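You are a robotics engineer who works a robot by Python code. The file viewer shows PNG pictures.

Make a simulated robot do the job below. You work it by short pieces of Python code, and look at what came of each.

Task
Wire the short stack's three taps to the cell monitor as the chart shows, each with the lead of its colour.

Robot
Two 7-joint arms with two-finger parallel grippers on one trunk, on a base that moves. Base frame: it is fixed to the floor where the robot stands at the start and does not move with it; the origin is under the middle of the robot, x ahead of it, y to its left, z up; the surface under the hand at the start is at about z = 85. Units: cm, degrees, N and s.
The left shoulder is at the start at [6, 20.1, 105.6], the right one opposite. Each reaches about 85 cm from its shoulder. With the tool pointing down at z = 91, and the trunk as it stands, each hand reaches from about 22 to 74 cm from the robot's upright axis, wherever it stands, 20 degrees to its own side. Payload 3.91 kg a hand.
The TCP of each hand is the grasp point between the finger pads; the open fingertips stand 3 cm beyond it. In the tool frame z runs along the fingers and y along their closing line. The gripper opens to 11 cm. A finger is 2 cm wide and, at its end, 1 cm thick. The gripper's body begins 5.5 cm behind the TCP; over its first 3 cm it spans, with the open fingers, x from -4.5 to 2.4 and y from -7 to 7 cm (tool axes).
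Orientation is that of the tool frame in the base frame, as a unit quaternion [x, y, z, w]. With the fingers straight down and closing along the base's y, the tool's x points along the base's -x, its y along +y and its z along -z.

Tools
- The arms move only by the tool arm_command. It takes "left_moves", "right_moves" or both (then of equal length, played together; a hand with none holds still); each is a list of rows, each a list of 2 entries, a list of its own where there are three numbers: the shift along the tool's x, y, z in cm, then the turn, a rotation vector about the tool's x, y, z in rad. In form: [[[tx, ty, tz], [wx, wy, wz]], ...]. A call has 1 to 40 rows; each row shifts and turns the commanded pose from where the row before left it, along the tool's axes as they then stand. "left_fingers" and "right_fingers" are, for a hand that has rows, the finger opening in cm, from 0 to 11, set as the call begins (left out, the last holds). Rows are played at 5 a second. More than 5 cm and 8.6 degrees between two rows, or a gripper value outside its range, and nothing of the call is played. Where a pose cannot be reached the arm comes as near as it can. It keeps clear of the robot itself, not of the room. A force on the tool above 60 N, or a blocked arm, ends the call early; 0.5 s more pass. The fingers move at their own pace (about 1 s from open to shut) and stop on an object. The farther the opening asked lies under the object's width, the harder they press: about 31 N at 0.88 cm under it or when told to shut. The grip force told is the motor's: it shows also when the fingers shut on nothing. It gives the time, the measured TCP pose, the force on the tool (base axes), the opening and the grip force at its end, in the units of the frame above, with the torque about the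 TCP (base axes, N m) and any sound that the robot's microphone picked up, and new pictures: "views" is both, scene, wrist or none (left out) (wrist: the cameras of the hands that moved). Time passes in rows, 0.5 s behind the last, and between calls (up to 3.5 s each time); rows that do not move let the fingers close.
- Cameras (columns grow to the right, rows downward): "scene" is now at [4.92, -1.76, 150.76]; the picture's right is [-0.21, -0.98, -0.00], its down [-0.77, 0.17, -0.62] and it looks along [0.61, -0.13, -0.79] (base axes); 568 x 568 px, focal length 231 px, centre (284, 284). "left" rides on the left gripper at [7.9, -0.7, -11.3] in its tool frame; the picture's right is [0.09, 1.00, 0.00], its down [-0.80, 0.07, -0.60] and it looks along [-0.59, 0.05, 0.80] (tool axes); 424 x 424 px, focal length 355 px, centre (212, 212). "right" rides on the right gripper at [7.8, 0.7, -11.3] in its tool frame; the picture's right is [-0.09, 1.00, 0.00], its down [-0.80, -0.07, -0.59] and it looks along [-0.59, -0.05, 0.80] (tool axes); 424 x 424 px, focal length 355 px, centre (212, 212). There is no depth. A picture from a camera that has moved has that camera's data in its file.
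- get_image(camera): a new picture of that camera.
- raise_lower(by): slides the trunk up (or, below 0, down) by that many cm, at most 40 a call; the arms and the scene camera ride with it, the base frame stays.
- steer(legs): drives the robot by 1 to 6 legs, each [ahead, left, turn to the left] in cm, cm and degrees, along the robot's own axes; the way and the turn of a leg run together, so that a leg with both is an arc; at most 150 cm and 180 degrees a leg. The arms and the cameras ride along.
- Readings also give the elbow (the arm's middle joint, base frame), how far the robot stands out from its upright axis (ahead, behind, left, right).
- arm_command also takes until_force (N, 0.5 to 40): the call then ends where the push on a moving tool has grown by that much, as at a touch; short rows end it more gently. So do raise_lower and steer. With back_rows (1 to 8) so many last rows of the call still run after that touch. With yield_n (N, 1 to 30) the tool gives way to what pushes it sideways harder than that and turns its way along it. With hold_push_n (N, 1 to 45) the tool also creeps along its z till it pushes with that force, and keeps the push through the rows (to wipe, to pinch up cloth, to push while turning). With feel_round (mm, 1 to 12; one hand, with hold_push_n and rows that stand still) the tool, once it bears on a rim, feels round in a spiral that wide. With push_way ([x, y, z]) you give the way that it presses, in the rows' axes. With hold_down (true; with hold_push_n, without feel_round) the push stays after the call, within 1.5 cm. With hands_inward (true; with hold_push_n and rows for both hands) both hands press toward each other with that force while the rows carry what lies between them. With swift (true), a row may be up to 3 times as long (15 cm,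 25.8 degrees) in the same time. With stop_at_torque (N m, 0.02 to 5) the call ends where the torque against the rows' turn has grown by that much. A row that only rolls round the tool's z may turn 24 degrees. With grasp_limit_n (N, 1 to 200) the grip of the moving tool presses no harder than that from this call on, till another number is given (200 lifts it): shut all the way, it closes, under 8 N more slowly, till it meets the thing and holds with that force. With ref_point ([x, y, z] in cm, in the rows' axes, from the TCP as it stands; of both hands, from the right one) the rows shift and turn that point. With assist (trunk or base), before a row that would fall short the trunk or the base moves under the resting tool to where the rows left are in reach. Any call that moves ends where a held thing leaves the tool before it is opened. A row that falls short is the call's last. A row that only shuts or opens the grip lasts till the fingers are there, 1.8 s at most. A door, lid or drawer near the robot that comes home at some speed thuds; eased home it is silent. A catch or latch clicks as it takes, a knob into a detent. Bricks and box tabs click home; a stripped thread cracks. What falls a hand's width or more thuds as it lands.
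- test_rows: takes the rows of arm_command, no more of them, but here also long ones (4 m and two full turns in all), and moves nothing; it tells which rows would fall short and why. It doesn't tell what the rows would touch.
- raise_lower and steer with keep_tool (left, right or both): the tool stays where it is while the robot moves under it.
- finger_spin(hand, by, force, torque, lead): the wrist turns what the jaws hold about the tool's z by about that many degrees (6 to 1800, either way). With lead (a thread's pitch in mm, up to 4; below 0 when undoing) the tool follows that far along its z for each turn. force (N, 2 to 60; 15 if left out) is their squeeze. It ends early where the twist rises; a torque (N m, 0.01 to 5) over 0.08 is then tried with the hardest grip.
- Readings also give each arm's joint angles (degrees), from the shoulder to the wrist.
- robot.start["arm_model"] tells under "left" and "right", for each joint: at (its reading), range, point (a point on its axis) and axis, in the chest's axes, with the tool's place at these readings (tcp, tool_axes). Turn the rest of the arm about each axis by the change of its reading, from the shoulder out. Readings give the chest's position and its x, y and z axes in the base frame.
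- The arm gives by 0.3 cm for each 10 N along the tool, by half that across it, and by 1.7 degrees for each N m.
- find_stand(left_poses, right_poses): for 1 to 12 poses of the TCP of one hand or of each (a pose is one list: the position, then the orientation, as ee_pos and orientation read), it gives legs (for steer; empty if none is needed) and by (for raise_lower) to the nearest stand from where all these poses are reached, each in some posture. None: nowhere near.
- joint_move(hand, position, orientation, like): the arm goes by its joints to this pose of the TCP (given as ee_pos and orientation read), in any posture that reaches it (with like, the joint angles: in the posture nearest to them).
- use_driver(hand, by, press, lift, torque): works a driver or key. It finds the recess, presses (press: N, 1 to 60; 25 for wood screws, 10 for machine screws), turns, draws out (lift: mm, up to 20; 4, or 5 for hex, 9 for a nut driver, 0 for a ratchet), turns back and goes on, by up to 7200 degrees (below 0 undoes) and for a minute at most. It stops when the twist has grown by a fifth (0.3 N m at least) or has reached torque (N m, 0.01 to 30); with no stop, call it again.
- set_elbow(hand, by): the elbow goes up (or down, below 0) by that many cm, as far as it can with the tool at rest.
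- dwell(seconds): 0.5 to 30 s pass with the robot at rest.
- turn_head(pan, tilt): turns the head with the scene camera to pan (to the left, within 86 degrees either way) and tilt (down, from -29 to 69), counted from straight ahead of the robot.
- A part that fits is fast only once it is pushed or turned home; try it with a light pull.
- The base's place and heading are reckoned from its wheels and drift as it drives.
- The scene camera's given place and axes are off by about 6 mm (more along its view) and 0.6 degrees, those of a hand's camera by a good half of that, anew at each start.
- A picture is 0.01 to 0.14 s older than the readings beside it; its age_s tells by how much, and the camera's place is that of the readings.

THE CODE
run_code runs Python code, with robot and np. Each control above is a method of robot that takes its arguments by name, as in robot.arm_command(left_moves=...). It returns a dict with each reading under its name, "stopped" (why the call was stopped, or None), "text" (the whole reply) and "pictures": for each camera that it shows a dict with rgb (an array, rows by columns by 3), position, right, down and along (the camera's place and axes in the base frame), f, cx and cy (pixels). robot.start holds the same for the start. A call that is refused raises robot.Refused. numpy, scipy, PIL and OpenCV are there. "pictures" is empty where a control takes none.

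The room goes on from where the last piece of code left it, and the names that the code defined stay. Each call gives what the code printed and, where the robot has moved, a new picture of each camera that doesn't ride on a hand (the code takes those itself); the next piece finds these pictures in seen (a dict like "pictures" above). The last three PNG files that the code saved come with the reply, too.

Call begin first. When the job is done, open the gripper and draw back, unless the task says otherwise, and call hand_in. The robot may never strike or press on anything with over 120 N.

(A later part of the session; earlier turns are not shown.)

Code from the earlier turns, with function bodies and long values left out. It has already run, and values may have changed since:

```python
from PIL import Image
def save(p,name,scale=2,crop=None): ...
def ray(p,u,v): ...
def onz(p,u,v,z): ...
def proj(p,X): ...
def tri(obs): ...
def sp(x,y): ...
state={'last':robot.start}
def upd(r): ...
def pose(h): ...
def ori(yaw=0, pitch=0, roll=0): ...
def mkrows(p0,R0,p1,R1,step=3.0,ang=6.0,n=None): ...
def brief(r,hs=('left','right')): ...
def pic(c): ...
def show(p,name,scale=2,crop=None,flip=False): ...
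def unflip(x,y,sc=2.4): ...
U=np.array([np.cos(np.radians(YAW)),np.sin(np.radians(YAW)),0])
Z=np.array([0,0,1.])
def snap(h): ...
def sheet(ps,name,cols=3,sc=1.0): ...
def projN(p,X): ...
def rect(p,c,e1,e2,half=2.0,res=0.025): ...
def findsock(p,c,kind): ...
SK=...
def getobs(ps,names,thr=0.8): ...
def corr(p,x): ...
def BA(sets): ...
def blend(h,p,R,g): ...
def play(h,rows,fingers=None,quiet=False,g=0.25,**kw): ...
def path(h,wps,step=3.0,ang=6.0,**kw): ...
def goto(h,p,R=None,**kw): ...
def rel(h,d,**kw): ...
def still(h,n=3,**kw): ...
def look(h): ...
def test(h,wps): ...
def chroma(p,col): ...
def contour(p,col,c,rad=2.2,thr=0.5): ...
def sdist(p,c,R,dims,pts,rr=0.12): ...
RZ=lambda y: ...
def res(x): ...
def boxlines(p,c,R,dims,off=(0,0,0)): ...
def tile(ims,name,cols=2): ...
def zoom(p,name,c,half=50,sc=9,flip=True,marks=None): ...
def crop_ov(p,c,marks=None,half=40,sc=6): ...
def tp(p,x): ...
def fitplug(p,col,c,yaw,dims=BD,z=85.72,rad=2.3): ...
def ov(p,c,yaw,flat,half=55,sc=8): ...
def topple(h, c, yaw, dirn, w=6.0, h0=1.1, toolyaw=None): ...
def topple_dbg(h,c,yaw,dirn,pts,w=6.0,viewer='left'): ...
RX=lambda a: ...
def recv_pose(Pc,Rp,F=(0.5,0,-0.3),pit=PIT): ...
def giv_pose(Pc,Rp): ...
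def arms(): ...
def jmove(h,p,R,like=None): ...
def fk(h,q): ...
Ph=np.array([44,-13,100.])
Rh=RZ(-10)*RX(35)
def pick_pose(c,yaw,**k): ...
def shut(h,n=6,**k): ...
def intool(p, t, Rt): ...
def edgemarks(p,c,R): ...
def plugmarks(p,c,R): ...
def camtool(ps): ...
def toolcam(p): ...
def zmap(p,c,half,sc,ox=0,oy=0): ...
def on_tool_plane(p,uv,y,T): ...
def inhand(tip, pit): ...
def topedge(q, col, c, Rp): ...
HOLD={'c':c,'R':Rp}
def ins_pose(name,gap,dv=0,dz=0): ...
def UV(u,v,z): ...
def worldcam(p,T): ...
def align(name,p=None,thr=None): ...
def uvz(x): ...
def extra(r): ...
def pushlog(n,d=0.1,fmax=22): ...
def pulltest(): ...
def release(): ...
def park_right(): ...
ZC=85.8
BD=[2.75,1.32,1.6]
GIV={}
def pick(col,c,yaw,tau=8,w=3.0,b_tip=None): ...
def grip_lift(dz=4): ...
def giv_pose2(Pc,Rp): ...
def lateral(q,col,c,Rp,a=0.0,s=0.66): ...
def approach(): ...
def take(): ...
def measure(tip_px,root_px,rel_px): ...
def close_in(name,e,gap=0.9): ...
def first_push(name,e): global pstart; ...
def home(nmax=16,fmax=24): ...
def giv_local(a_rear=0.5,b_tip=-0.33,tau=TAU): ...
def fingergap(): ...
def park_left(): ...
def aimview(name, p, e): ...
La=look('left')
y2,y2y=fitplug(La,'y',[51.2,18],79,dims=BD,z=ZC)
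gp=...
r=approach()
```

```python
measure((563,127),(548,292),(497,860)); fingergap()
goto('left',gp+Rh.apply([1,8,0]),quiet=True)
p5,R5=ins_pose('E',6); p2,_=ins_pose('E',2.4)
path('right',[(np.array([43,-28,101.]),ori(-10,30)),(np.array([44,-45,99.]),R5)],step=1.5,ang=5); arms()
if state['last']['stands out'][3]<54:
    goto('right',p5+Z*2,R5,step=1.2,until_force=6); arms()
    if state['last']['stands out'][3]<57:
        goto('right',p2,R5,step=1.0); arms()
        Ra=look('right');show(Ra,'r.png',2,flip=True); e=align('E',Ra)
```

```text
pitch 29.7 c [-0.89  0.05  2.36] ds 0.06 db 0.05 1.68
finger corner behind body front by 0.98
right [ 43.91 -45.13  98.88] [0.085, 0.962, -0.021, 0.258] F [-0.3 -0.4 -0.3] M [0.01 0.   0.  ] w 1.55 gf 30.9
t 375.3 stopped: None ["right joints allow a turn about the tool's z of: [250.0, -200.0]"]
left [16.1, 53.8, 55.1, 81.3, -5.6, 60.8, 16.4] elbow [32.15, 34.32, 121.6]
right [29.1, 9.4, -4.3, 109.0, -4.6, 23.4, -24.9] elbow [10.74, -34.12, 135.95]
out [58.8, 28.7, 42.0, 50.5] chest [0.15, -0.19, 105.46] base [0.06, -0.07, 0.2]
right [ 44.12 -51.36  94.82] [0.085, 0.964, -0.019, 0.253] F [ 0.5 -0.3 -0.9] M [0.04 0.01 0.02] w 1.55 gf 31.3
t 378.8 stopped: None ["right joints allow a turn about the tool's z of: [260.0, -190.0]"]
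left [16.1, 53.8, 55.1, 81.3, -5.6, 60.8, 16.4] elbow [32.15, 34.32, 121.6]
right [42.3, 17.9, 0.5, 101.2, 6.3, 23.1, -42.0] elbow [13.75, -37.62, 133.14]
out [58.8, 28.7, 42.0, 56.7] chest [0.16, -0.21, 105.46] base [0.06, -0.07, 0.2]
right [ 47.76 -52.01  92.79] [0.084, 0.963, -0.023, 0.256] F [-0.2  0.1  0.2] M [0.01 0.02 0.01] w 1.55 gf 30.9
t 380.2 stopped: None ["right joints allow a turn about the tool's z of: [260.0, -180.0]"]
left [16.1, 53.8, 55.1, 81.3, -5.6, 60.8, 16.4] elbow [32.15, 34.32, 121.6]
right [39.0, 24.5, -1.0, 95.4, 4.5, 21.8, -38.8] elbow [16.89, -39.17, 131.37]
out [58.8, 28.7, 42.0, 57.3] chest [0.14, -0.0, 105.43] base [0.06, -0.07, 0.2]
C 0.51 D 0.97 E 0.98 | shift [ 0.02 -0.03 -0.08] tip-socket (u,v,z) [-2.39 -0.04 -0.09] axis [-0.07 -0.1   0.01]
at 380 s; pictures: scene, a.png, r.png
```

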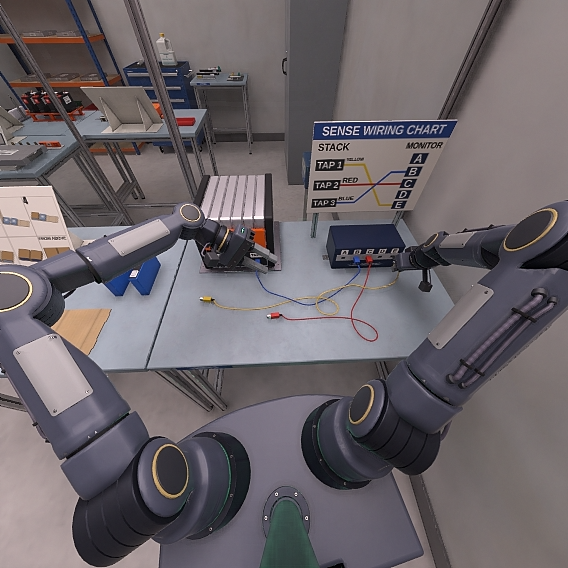

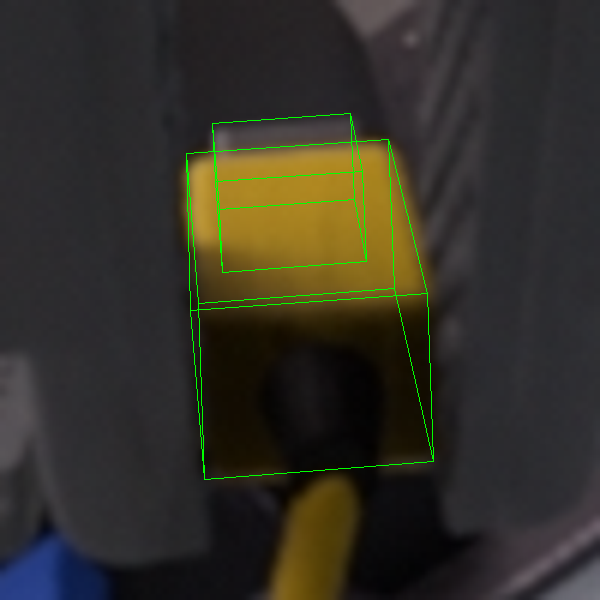

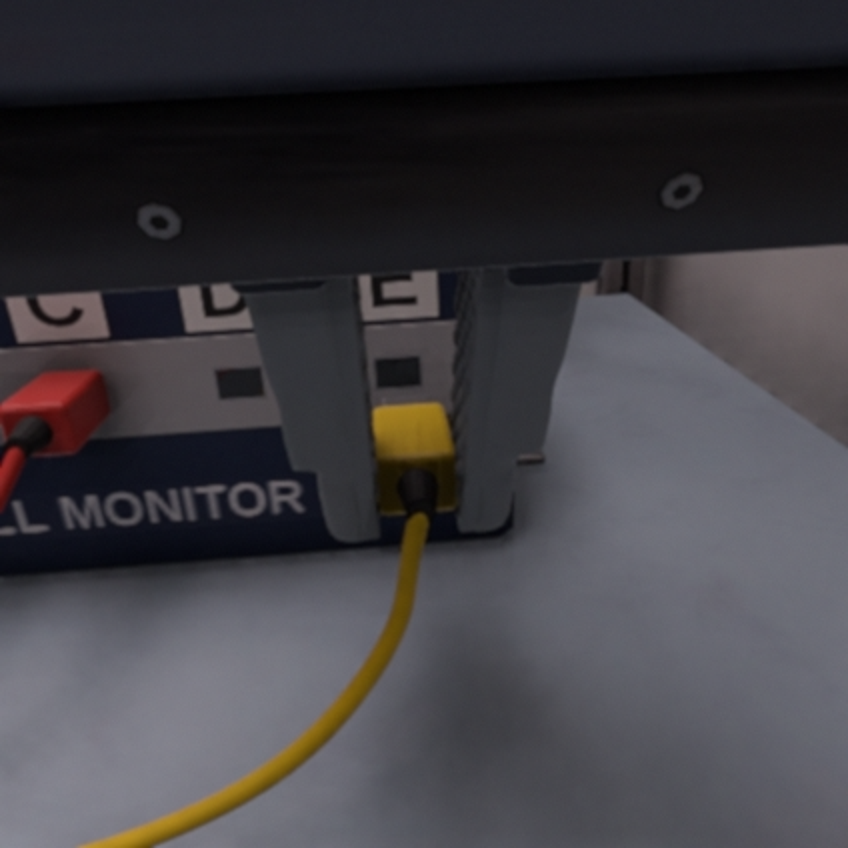

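```python
e,p0=close_in('E',e,gap=1.8)
im0=aimview('E',p0,e)
d=first_push('E',e)
if d>0.55: ok=home()
Ra=look('right'); tile([im0,zoom(Ra,None,projN(Ra,SK['E']),40,8)],'a.png')
```

```text
C 0.5 D 0.99 E 0.96 | shift [ 0.02 -0.03 -0.15] tip-socket (u,v,z) [-1.8   0.   -0.09] axis [-0.07 -0.1   0.01]
right [ 50.84 -52.38  92.89] [0.083, 0.964, -0.021, 0.253] F [-0.7  2.4  0.6] M [0.01 0.02 0.03] w 1.55 gf 31.0
t 387.9 stopped: stopped in row 29 (right hand): the force on the tool changed by as much as was asked; the commanded pose now lies on the row's line, as far along as the tool got ["right joints allow a turn about the tool's z of: [250.0, -180.0]", "stopped in row 29 (right hand): the force on the tool changed by as much as was asked; the commanded pose now lies on the row's line, as far along as the tool got"]
depth 0.67 [ 0.67  0.11 -0.09] [-1.11  2.24  0.6 ] ["stopped in row 29 (right hand): the force on the tool changed by as much as was asked; the commanded pose now lies on the row's line, as far along as the tool got"]
pos [ 0.67  0.1  -0.08] F [-4.28  2.04  0.76] []
pos [ 0.68  0.11 -0.08] F [-5.54  1.13  1.34] []
pos [ 0.69  0.11 -0.07] F [-7.08  1.46  1.38] []
pos [ 0.91 -0.   -0.07] F [-9.97  1.83  2.24] []
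pos [ 0.95 -0.01 -0.06] F [-11.15   1.69   2.2 ] []
pos [1.03 0.09 0.07] F [-12.23   2.03   2.28] []
pos [ 1.29 -0.01  0.  ] F [-9.25  2.03  1.07] ['heard: snap']
pos [ 1.39 -0.   -0.01] F [-10.54   1.37   1.36] []
pos [ 1.39 -0.01 -0.01] F [-12.68   2.2    1.77] []
pos [ 1.39 -0.01  0.  ] F [-14.82   3.02   2.3 ] []
at 395 s; pictures: scene, a.png
```

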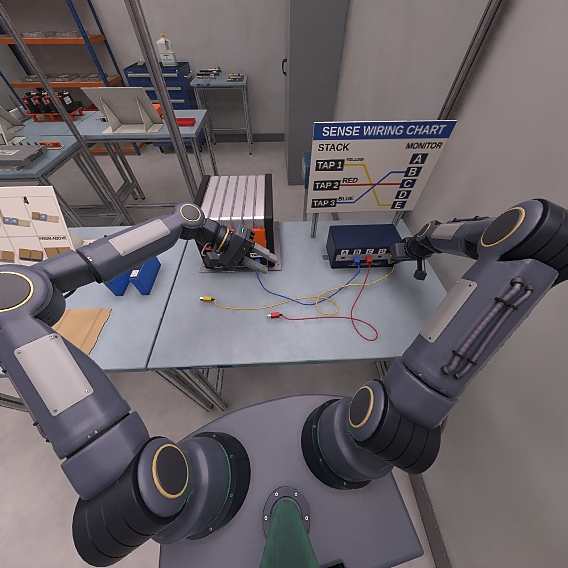

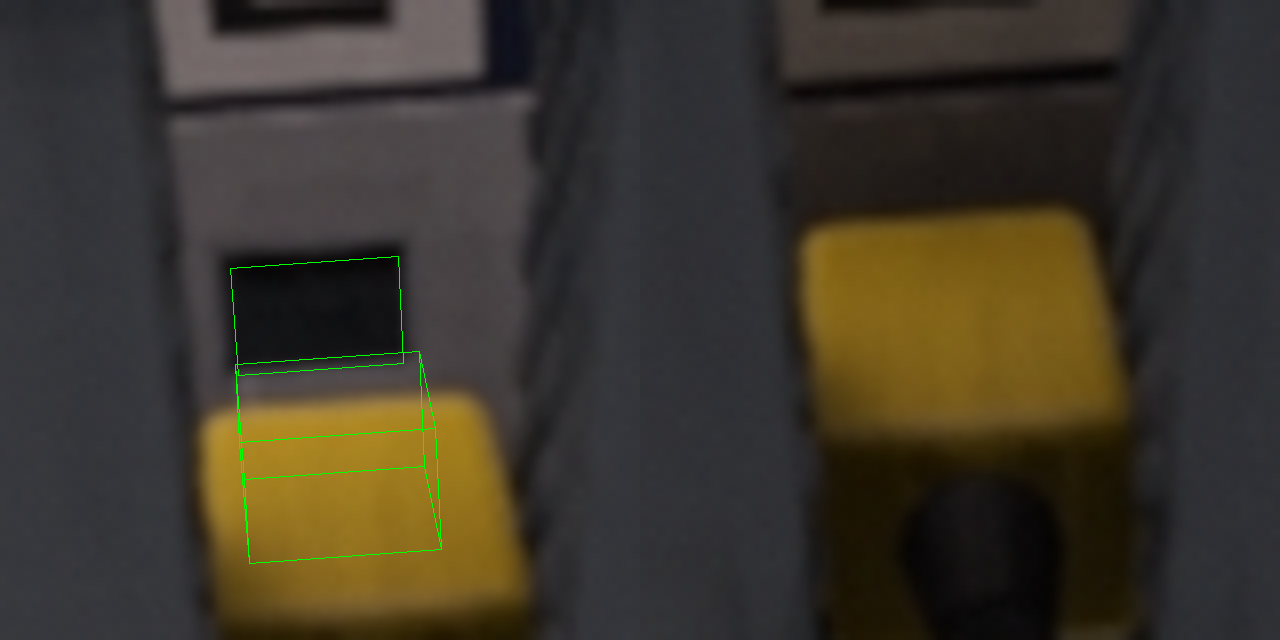

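```python
pulltest(); release()
Ra=look('right'); show(Ra,'r.png',1.6,flip=True)
goto('right',[42,-48,104],ori(-10,25),quiet=True); park_right()
path('left',[(np.array([46,4,104.]),ori(0,-6)),(np.array([50,13,101.]),ori(45,-6)),(np.array([53.5,15,93.5]),ori(75,-6))],fingers=3.0,step=2)
La=look('left'); y1,y1y=fitplug(La,'y',[54,14],73,dims=BD,z=ZC); print(uvz(y1))
show(La,'l.png',1.6,flip=True); arms()
```

```text
eased [-3.85  1.22  0.92]
pull [-2.62  1.07  0.45] [-0.01  0.01 -0.03] []
pull [-0.83  2.81  0.32] [-0.01 -0.   -0.04] []
pull [-0.14  2.71  0.  ] [-0.01 -0.   -0.04] []
pull [1.62 2.31 0.08] [-0.02 -0.   -0.05] []
pull [4.05 1.88 0.27] [-0.03  0.   -0.05] []
relaxed [0.12 2.84 0.19]
right [ 48.27 -52.06  98.57] [0.086, 0.963, -0.021, 0.253] F [-0.6  0.   0. ] M [-0.01  0.03  0.  ] w 2.72 gf 0.1
t 406.1 stopped: None ["right joints allow a turn about the tool's z of: [250.0, -180.0]"]
left [53.75 15.01 93.54] [-0.608, 0.792, -0.034, -0.041] F [ 0.8  0.1 -0.5] M [-0.02 -0.01 -0.02] w 3.01 gf 0.0
t 413.8 stopped: None ["left joints allow a turn about the tool's z of: [290.0, -130.0]"]
y [54.12 14.45 85.8 ] 72.5 rms 0.65
[50.79 23.63 85.8 ]
left [1.0, 42.9, 12.5, 82.9, -25.6, 61.0, 97.4] elbow [29.02, 29.25, 128.46]
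right [17.8, -3.5, 1.6, 113.1, -22.5, 40.9, 2.8] elbow [3.77, -31.2, 137.52]
out [59.9, 28.7, 36.3, 42.4] chest [0.15, 0.03, 105.47] base [0.06, -0.07, 0.2]
at 414 s; pictures: scene, r.png, l.png
```

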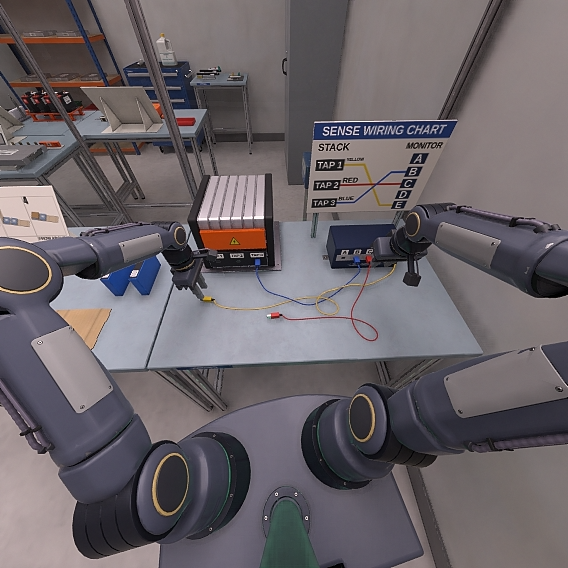

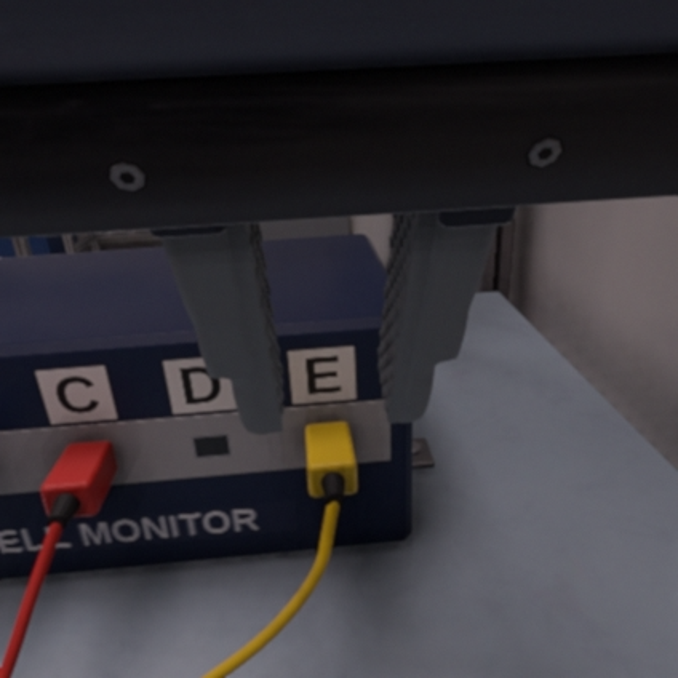

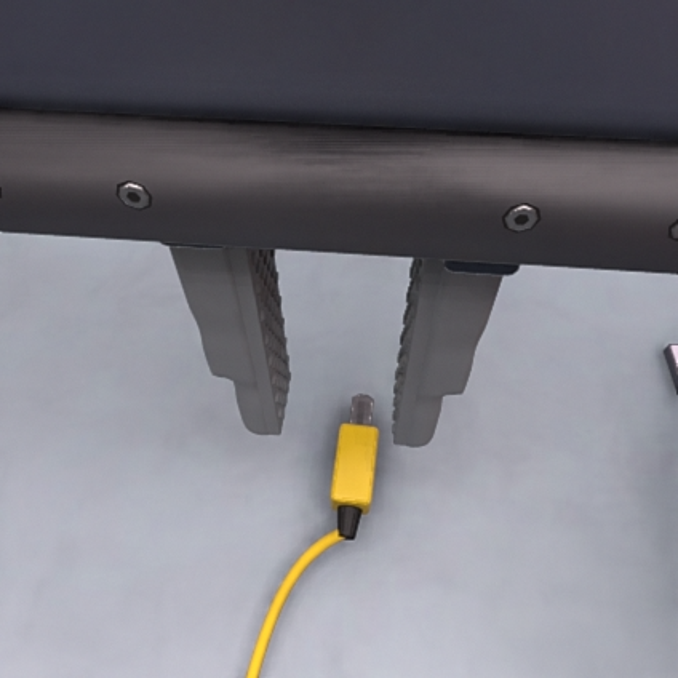

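```python
r=pick('y',y1,y1y,tau=6)
if not r['stopped']:
    grip_lift()
    import shutil; shutil.copy('a.png','b.png')
    gp,gR=giv_pose2(Ph,Rh)
    path('left',[(np.array([48,10,100.]),ori(55,-6)),(np.array([46,0,103.]),ori(20,-6)),(np.array([45,-10,102.]),ori(-10,-6)),(gp,gR)],step=2,ang=5)
    arms()
    if 1.2<state['last']['left_grip_width']<1.4:
        r=approach()
        if not r['stopped'] and abs(GIV['db'])<0.45: take()
```

```text
y [54.04 14.59 85.8 ] 71.8 rms 0.67
y [54.07 14.45 85.8 ] 71.9 rms 0.64
left [54.5  16.13 88.13] [-0.585, 0.809, -0.03, -0.043] F [ 0.7  0.2 -0.3] M [-0.01  0.    0.  ] w 3.01 gf 0.0
t 417.4 stopped: None ["left joints allow a turn about the tool's z of: [280.0, -130.0]"]
left [54.5  16.09 88.16] [-0.585, 0.809, -0.031, -0.042] F [-0.1  0.4 -0.7] M [ 0.04 -0.02 -0.02] w 1.26 gf 31.5
t 419.3 stopped: None ["left joints allow a turn about the tool's z of: [280.0, -130.0]"]
left [54.57 16.32 92.24] [-0.585, 0.809, -0.031, -0.042] F [ 0.1 -1.  -0.6] M [0.   0.01 0.06] w 1.26 gf 31.0
t 420.9 stopped: None ["left joints allow a turn about the tool's z of: [290.0, -130.0]"]
left [ 46.06 -11.3  101.3 ] [0.103, 0.881, -0.455, -0.085] F [ 0.4  0.  -0.3] M [ 0.01 -0.01  0.  ] w 1.26 gf 31.0
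t 428.2 stopped: None ["left joints allow a turn about the tool's z of: [220.0, -190.0]"]
left [12.3, 62.5, 57.2, 85.0, -15.7, 50.3, 23.3] elbow [35.48, 31.68, 117.91]
right [17.8, -3.5, 1.6, 113.2, -22.6, 40.7, 2.8] elbow [4.34, -31.06, 137.55]
out [56.8, 28.7, 39.0, 42.4] chest [0.22, -0.07, 105.64] base [0.06, -0.07, 0.2]
right [ 41.94 -13.73 101.38] [0.159, 0.911, 0.268, 0.27] F [0.1 0.9 0.6] M [ 0.   -0.01  0.02] w 3.6 gf 0.1
t 434.5 stopped: None ["right joints allow a turn about the tool's z of: [210.0, -260.0]"]
lateral 0.20749999999996582 1.7049999999999637
[-0.2, -0.6, -0.1] [0.2, -0.6, -0.4]
right [ 41.88 -13.42 101.39] [0.157, 0.91, 0.268, 0.274] F [-0.8 -1.8 -0.5] M [0.03 0.03 0.  ] w 1.58 gf 30.5
t 438.0 stopped: None ["right joints allow a turn about the tool's z of: [210.0, -260.0]"]
left [ 46.08 -11.27 101.32] [0.103, 0.881, -0.455, -0.085] F [-0.5  2.1  0. ] M [ 0.01  0.   -0.01] w 1.26 gf 30.9
t 438.0 stopped: None ["right joints allow a turn about the tool's z of: [210.0, -260.0]"]
left [ 47.48  -8.98 103.07] [0.101, 0.881, -0.453, -0.085] F [ 0.4  0.1 -0.5] M [0.02 0.   0.01] w 3.99 gf 0.0
t 441.3 stopped: None ["left joints allow a turn about the tool's z of: [220.0, -190.0]"]
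at 441 s; pictures: scene, b.png, a.png, l.png
```

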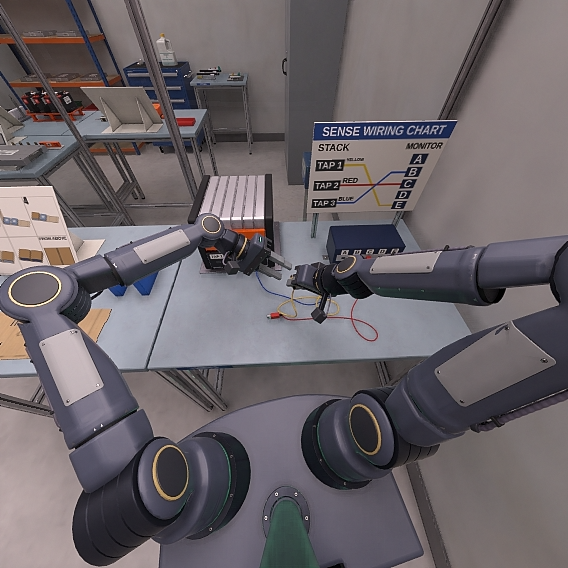

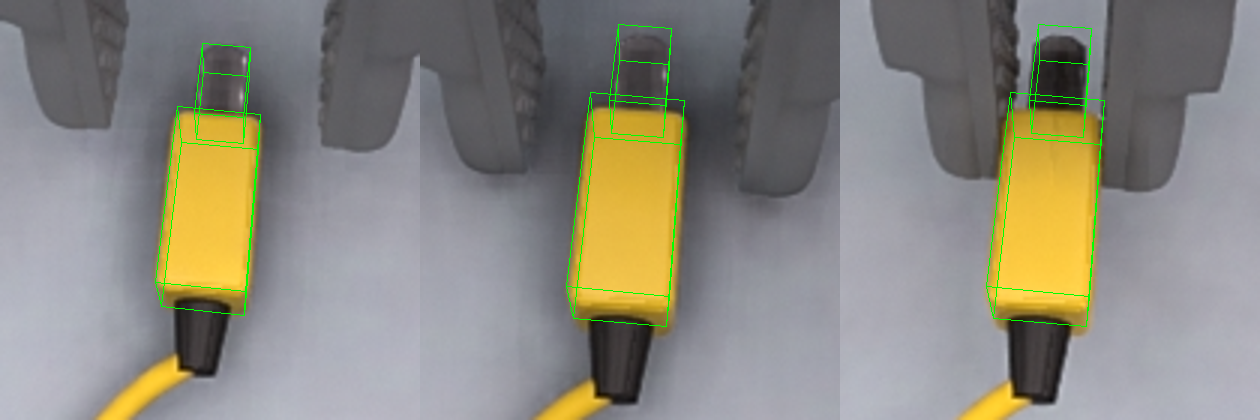

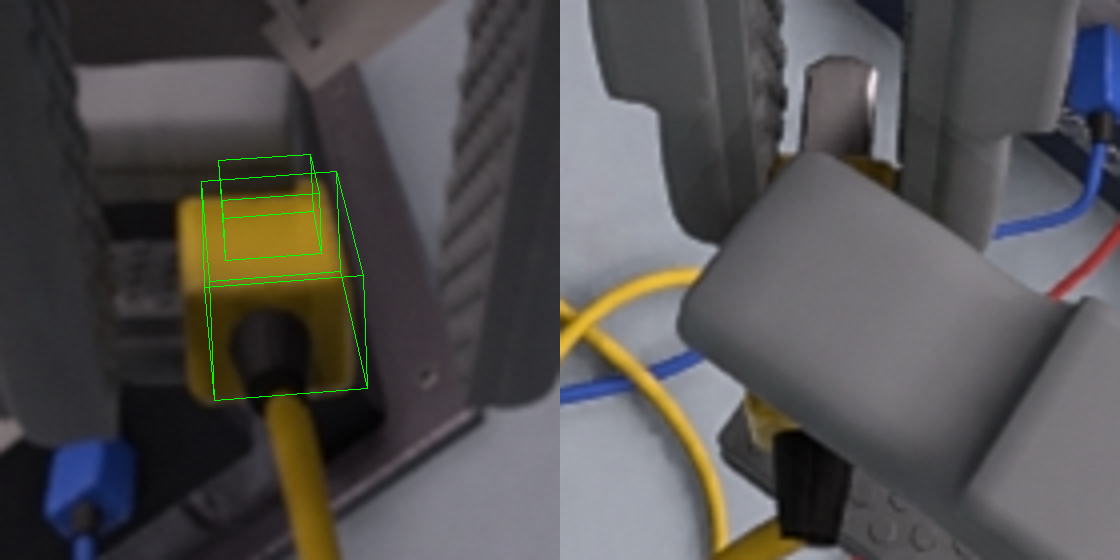

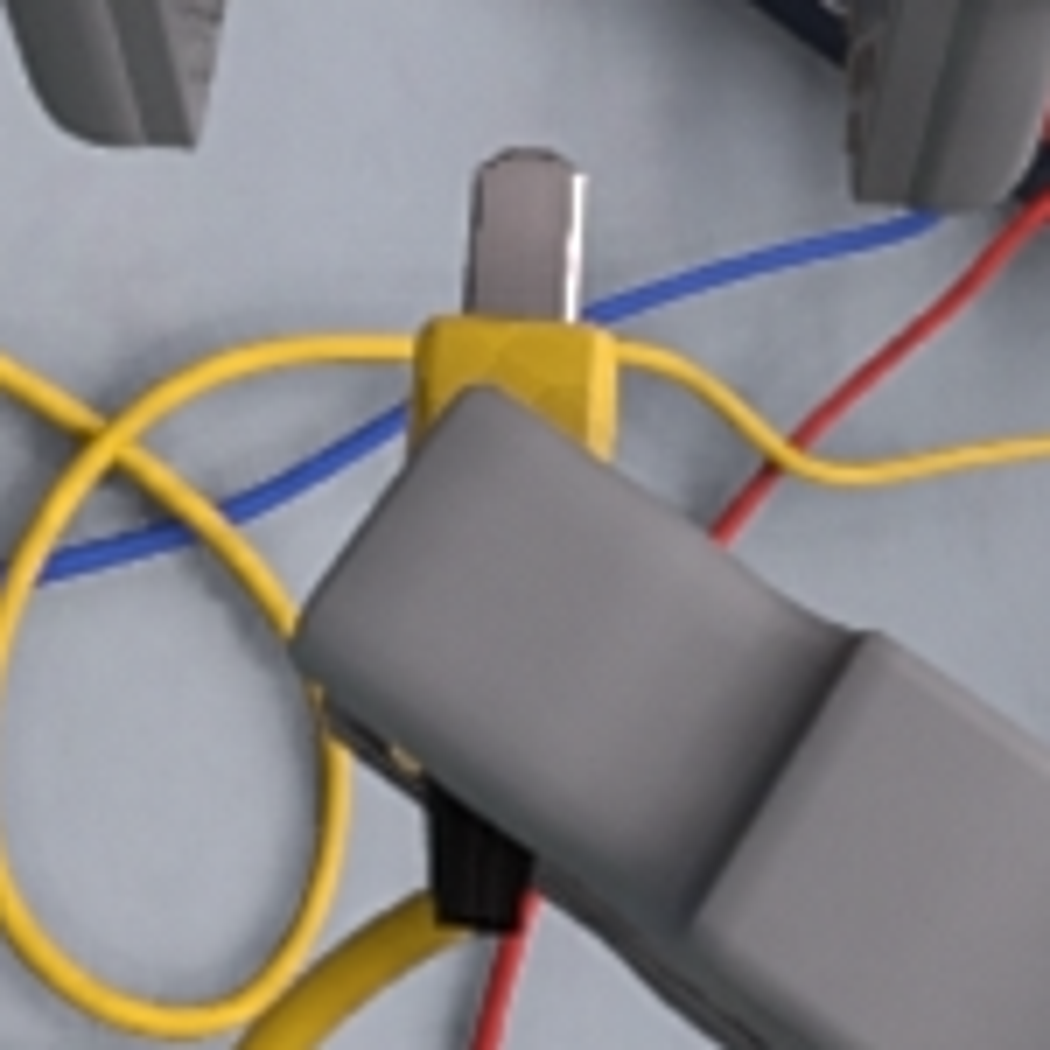

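```python
measure((528,148),(515,318),(481,865)); fingergap()
def park_left():
    path('left',[(gp+Rh.apply([1,8,0]),gR),(np.array([43,12,107.]),ori(-20,0)),(np.array([40,32,110.]),ori(-20,5))],quiet=True,step=2.5)
park_left()
p5,R5=ins_pose('T1',6); p2,_=ins_pose('T1',2.4)
wps=[(np.array([47,-4,99.]),ori(-10,30)),(np.array([51,9,96.]),R5),(p5+Z*0.8,R5),(p2,R5)]
test('right',wps+[(p2+U*4,R5)])
```

```text
pitch 31.6 c [-0.73  0.05  2.41] ds 0.0 db 0.04 1.72
finger corner behind body front by 0.86
every row is in reach
at 447 s; pictures: scene, a.png
```

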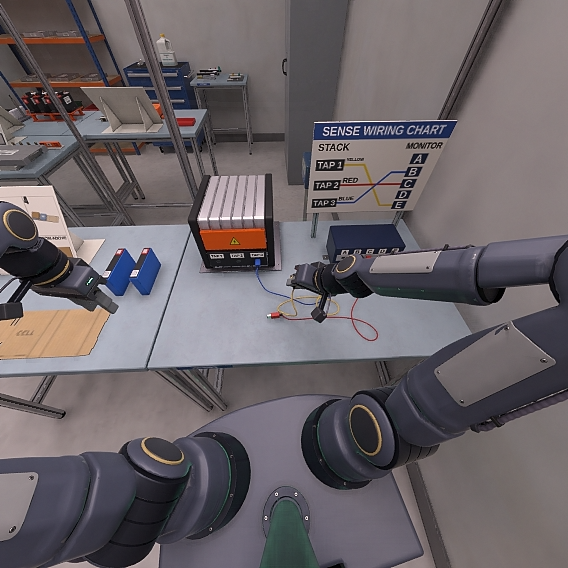

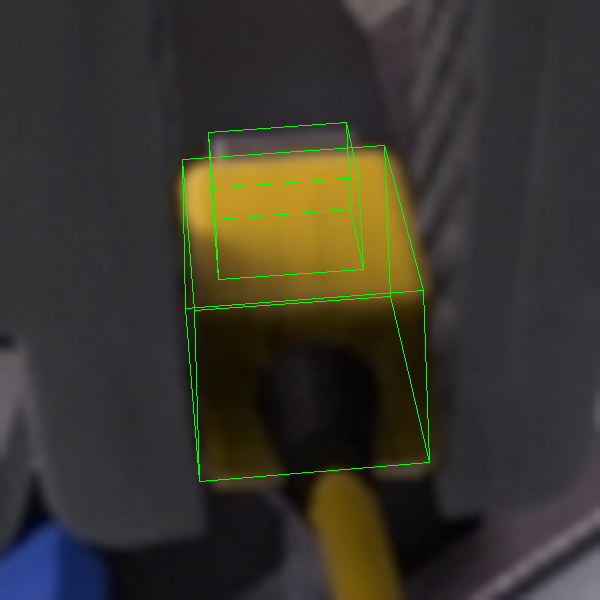

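```python
path('right',wps[:1],step=1.5,ang=5,quiet=True)
r=path('right',wps[1:],step=0.8,ang=5,until_force=4)
Ra=look('right');show(Ra,'r.png',2,flip=True); arms()
if not r['stopped']:
    e=align('T1',Ra,thr=0.6); Image.fromarray(aimview('T1',Ra,e)).save('a.png')
```

```text
right [58.78 10.29 92.9 ] [0.082, 0.959, -0.026, 0.27] F [-0.4  0.4  0.2] M [0.03 0.01 0.01] w 1.58 gf 30.9
t 459.0 stopped: None ["right joints allow a turn about the tool's z of: [150.0, -260.0]"]
left [48.9, 3.6, 45.5, 98.5, -21.0, 73.8, -19.5] elbow [7.48, 33.31, 136.49]
right [-56.7, 69.5, -37.1, 70.3, -7.9, 37.6, 54.3] elbow [23.53, 0.65, 125.63]
out [61.5, 28.7, 39.5, 29.7] chest [0.14, 0.24, 105.45] base [0.06, -0.07, 0.2]
T1 0.91 T2 0.88 | shift [-0.03  0.02 -0.19] tip-socket (u,v,z) [-2.45  0.06 -0.2 ] axis [-0.32  0.15  0.13]
at 459 s; pictures: scene, r.png, a.png
```

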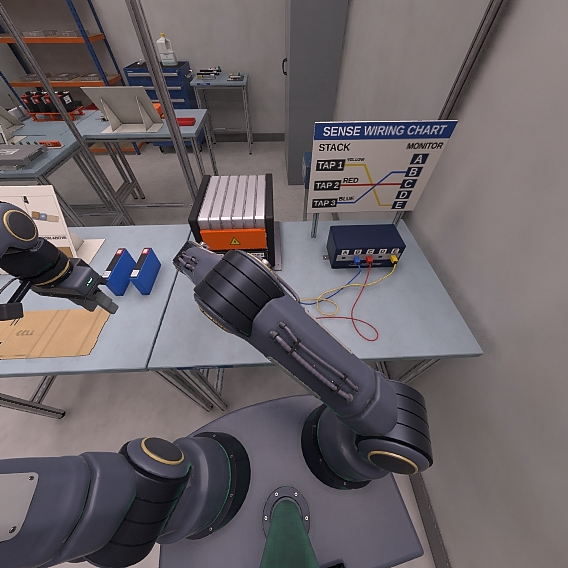

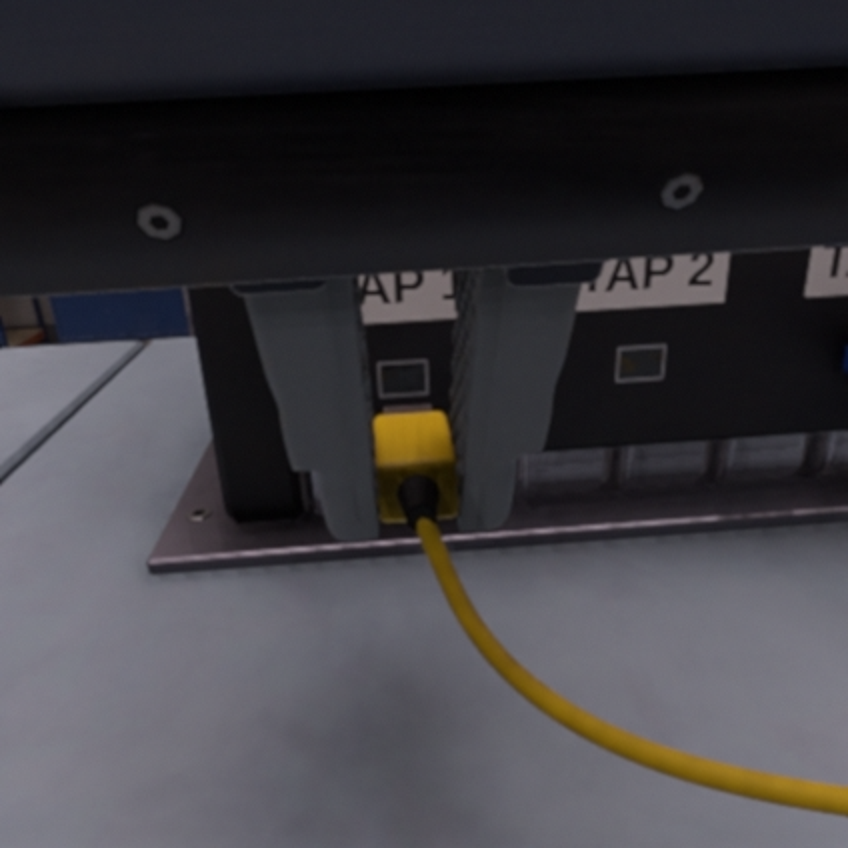

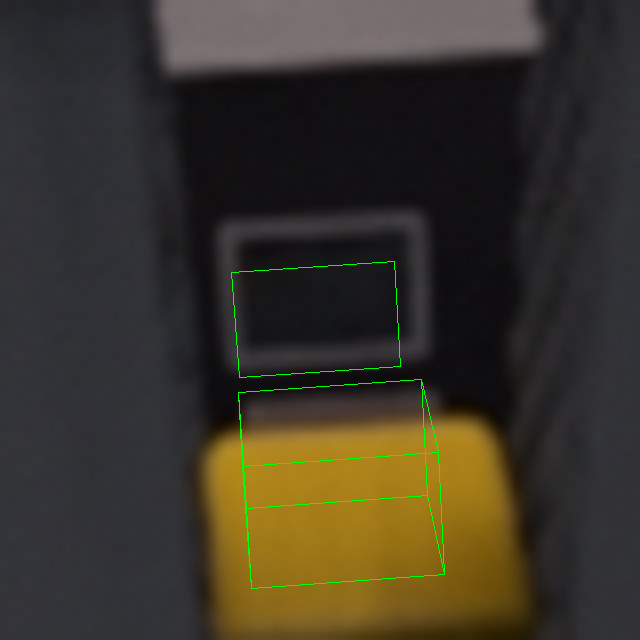

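```python
HOLD['c']=HOLD['c']+HOLD['R'].apply([0,-0.05,0]); e=align('T1',Ra,thr=0.6)
e,p0=close_in('T1',e,gap=2.2)
im0=aimview('T1',p0,e)
d=first_push('T1',e)
if d>0.55: ok=home()
Ra=look('right'); tile([im0,zoom(Ra,None,projN(Ra,SK['T1']),40,8)],'a.png')
```

```text
T1 0.91 T2 0.88 | shift [-0.03  0.02 -0.19] tip-socket (u,v,z) [-2.45  0.01 -0.2 ] axis [-0.32  0.15  0.13]
T1 0.44 T2 0.89 | shift [-0.    0.03 -0.12] tip-socket (u,v,z) [-2.17  0.    0.05] axis [-0.32  0.15  0.13]
depth 1.01 [ 1.01  0.07 -0.02] [-5.2  0.1  0.5] []
pos [ 1.03  0.08 -0.03] F [-7.21 -0.65  0.15] []
pos [ 1.18 -0.01 -0.01] F [-9.65 -1.1   0.64] []
pos [1.04 0.04 0.01] F [-10.85  -1.96   0.69] []
pos [1.06 0.02 0.01] F [-11.61  -0.74   0.3 ] []
pos [1.37 0.   0.05] F [-9.04  0.02  0.02] []
pos [1.41 0.01 0.05] F [-9.14 -0.83  0.91] ['heard: snap']
pos [ 1.65 -0.03 -0.03] F [-9.31 -1.38 -0.05] []
pos [ 1.64 -0.03 -0.04] F [-11.83  -1.64   0.06] []
pos [ 1.65 -0.03 -0.04] F [-14.31  -1.6    0.38] []
pos [ 1.65 -0.03 -0.04] F [-16.81  -2.04   1.5 ] []
at 475 s; pictures: scene, a.png
```

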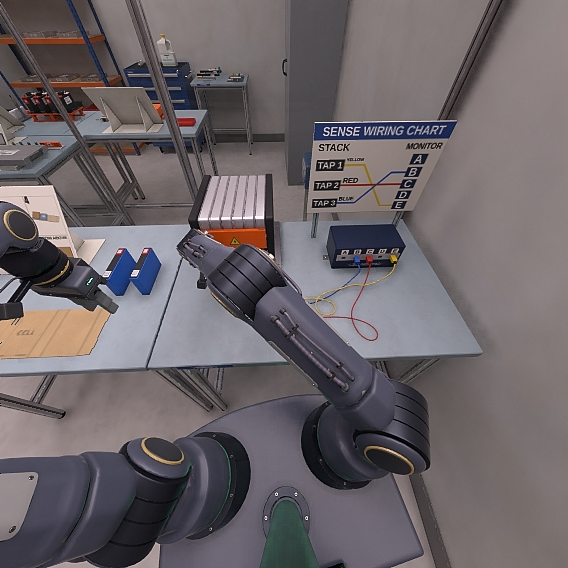

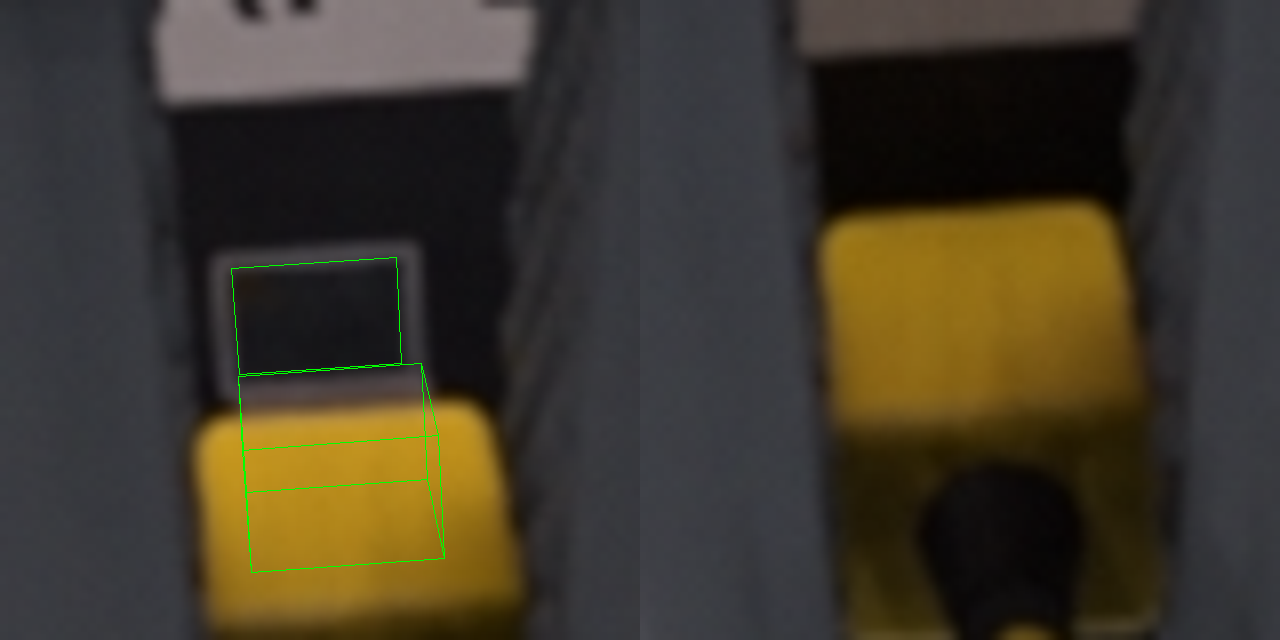

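```python
pulltest(); release()
Ra=look('right'); show(Ra,'r.png',1.6,flip=True)
path('right',[(np.array([50,6,104.]),ori(-10,22)),(np.array([44,-14,106.]),ori(-10,15)),(np.array([40,-35,109.]),ori(-10,20))],quiet=True)
jmove('right',[40,-35,109],ori(-10,20),like=[40,-5,27,115,-22,42,6])
S=pic('scene'); show(S,'s.png',5,(190,235,420,355))
print(onz(S,274,315,85.8))
```

```text
eased [-7.69 -1.04  0.04]
pull [-4.49 -0.7  -0.11] [-0.01 -0.   -0.02] []
pull [-2.91 -0.91 -0.07] [-0.02 -0.   -0.03] []
pull [-2.78 -0.68  0.21] [-0.02 -0.   -0.04] []
pull [ 0.42  1.09 -0.03] [-0.01  0.05 -0.09] []
pull [ 3.58  1.59 -0.18] [-0.01  0.06 -0.08] []
relaxed [ 1.59  2.71 -0.15]
right [59.39 10.11 98.6 ] [0.082, 0.958, -0.024, 0.272] F [-0.2  0.7  0.2] M [ 0.03 -0.01  0.  ] w 2.68 gf 0.0
t 485.6 stopped: None ["right joints allow a turn about the tool's z of: [150.0, -250.0]"]
right [ 39.99 -35.15 108.95] [0.087, 0.981, -0.013, 0.171] F [-0.4 -0.5  0.4] M [ 0.04 -0.03  0.02] w 2.68 gf 0.0
t 493.9 stopped: None []
left [48.9, 3.8, 45.5, 98.4, -21.1, 73.8, -19.4] elbow [7.39, 33.31, 136.74]
right [39.8, -5.4, 26.9, 108.7, -18.7, 52.5, 2.6] elbow [3.43, -29.69, 137.79]
out [44.2, 28.7, 39.5, 40.6] chest [0.09, -0.0, 105.42] base [0.06, -0.07, 0.2]
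[43.09 -6.66 85.8 ]
at 494 s; pictures: scene, r.png, s.png
```

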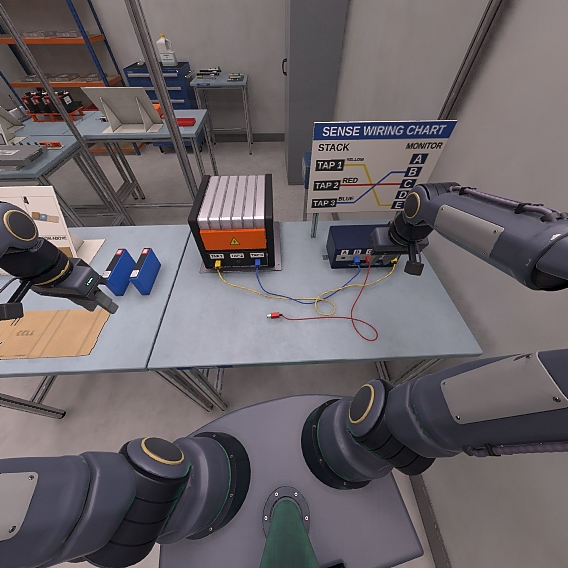

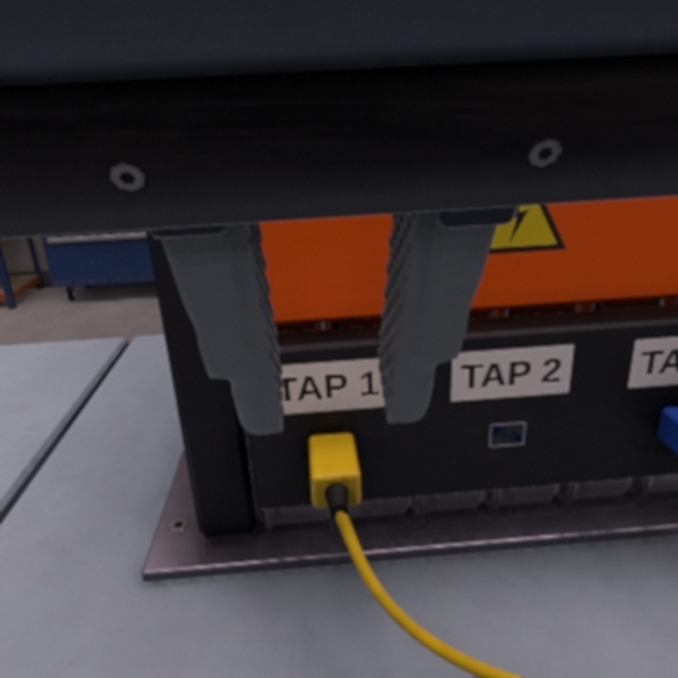

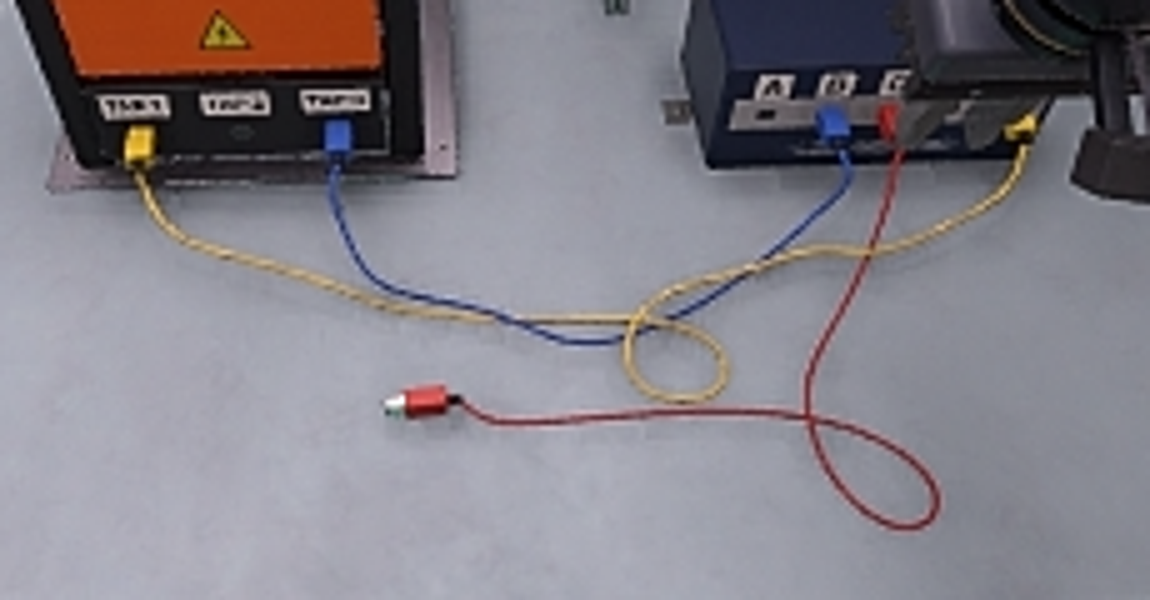

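```python
path('left',[(np.array([42,12,106.]),ori(10,-5)),(np.array([42.5,-2,99.]),ori(55,-6)),(np.array([42.8,-6,93.5]),ori(85,-6))],fingers=3.0,step=2)
La=look('left'); r1,r1y=fitplug(La,'r',[42.8,-6.7],85,dims=BD,z=ZC)
show(La,'l.png',1.6,flip=True); arms()
r=pick('r',r1,r1y,tau=6)
if not r['stopped']: grip_lift()
```

```text
left [42.85 -6.   93.63] [-0.675, 0.736, -0.033, -0.039] F [ 0.8 -0.2 -0.5] M [-0.04  0.02  0.01] w 2.97 gf 0.0
t 500.0 stopped: None ["left joints allow a turn about the tool's z of: [340.0, -100.0]"]
r [42.7  -6.64 85.8 ] 83.9 rms 0.75
left [-18.3, 48.7, 23.9, 92.9, -35.4, 56.2, 145.2] elbow [30.22, 20.41, 129.0]
right [39.8, -5.5, 26.9, 108.7, -18.6, 52.5, 2.5] elbow [3.28, -29.88, 137.96]
out [48.7, 28.7, 29.0, 40.7] chest [0.12, -0.11, 105.48] base [0.06, -0.07, 0.2]
r [42.61 -6.55 85.8 ] 85.1 rms 0.97
r [42.8  -6.83 85.8 ] 85.1 rms 0.91
left [42.93 -5.12 88.25] [-0.675, 0.736, -0.038, -0.041] F [ 0.1 -0.4  0.4] M [ 0.06 -0.03  0.  ] w 2.97 gf 0.1
t 503.4 stopped: None ["left joints allow a turn about the tool's z of: [340.0, -100.0]"]
left [42.92 -5.13 88.21] [-0.675, 0.736, -0.037, -0.04] F [0.5 0.  0.1] M [0.03 0.01 0.  ] w 1.29 gf 30.8
t 505.4 stopped: None ["left joints allow a turn about the tool's z of: [340.0, -100.0]"]
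left [42.94 -5.22 92.24] [-0.675, 0.736, -0.037, -0.04] F [ 0.3 -0.3  0.1] M [-0.02  0.   -0.01] w 1.29 gf 30.6
t 507.2 stopped: None ["left joints allow a turn about the tool's z of: [340.0, -100.0]"]
at 507 s; pictures: scene, l.png, a.png
```

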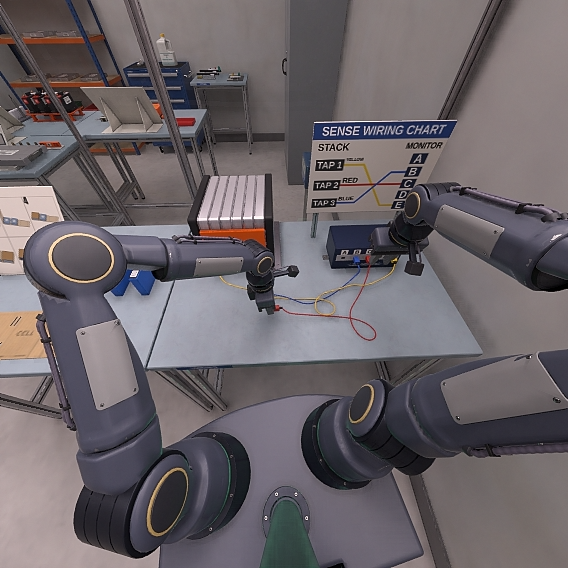

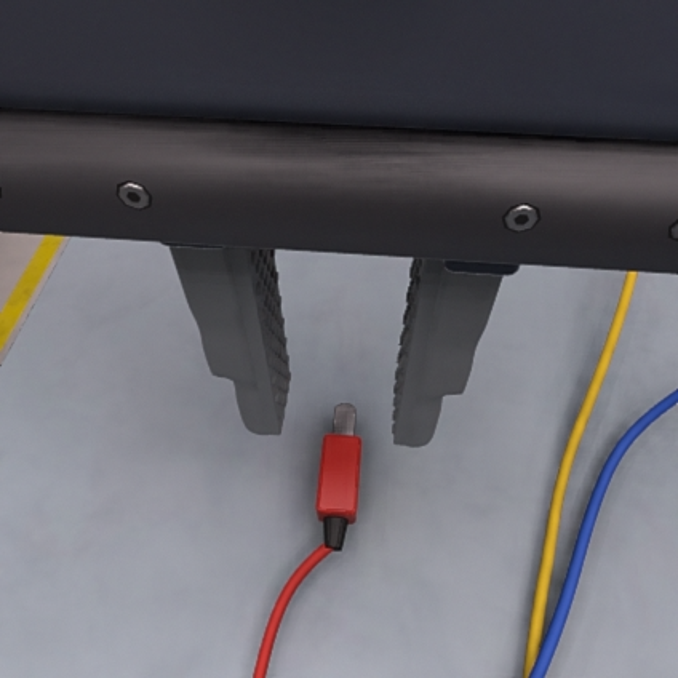

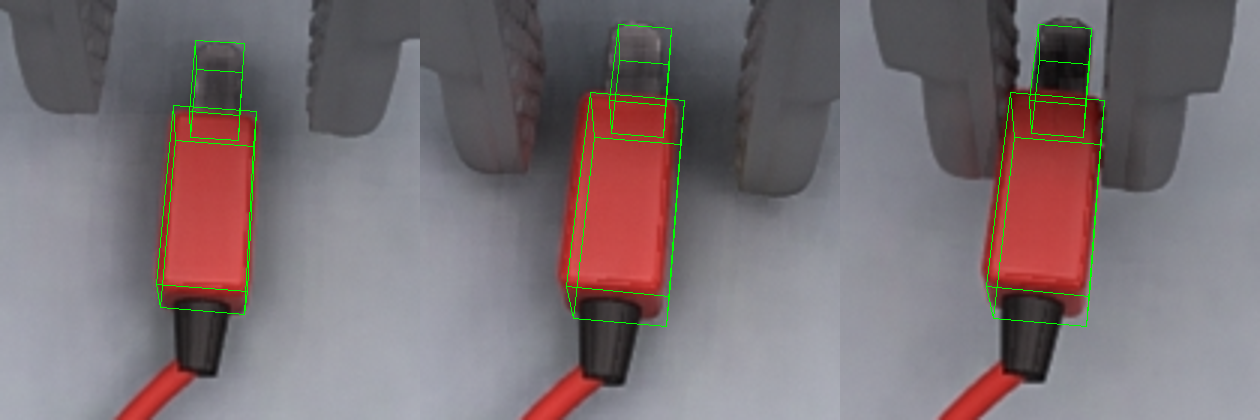

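```python
gp,gR=giv_pose2(Ph,Rh)
path('left',[(np.array([44,-8,99.]),ori(40,-6)),(np.array([45,-11,101.]),ori(-10,-6)),(gp,gR)],step=2,ang=5)
arms()
if 1.2<state['last']['left_grip_width']<1.4:
    r=approach()
    if not r['stopped'] and abs(GIV['db'])<0.45: take()
```

```text
left [ 46.   -11.48 101.24] [0.1, 0.881, -0.453, -0.089] F [0.7 0.9 0.6] M [-0.01 -0.02  0.03] w 1.28 gf 30.5
t 514.6 stopped: None ["left joints allow a turn about the tool's z of: [220.0, -190.0]"]
left [15.7, 69.3, 67.5, 84.5, -29.6, 53.8, 33.0] elbow [36.31, 32.39, 113.62]
right [39.7, -5.6, 26.9, 108.7, -18.6, 52.6, 2.5] elbow [3.54, -29.51, 137.87]
out [57.1, 28.7, 39.3, 40.7] chest [0.14, -0.09, 105.44] base [0.06, -0.07, 0.2]
right [ 42.12 -13.68 101.41] [0.156, 0.912, 0.266, 0.271] F [-0.4 -0.3  0.5] M [0.02 0.   0.03] w 3.58 gf 0.0
t 522.2 stopped: None ["right joints allow a turn about the tool's z of: [210.0, -260.0]"]
lateral 0.06499999999996886 1.6599999999999646
[-0.4, 0.0, -0.3] [0.0, -0.2, -0.3]
right [ 42.1  -13.66 101.43] [0.156, 0.912, 0.266, 0.27] F [-0.4 -0.3 -0.7] M [-0.04  0.    0.03] w 1.57 gf 31.4
t 525.4 stopped: None ["right joints allow a turn about the tool's z of: [210.0, -260.0]"]
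left [ 46.14 -11.4  101.18] [0.1, 0.881, -0.453, -0.089] F [-0.2 -0.7 -0.2] M [ 0.04 -0.05  0.02] w 1.28 gf 31.2
t 525.4 stopped: None ["right joints allow a turn about the tool's z of: [210.0, -260.0]"]
left [ 47.42  -9.1  103.15] [0.1, 0.881, -0.453, -0.089] F [-0.4  0.1 -0.6] M [-0.02  0.01  0.05] w 3.98 gf 0.0
t 529.0 stopped: None ["left joints allow a turn about the tool's z of: [220.0, -180.0]"]
at 529 s; pictures: scene, a.png, l.png
```

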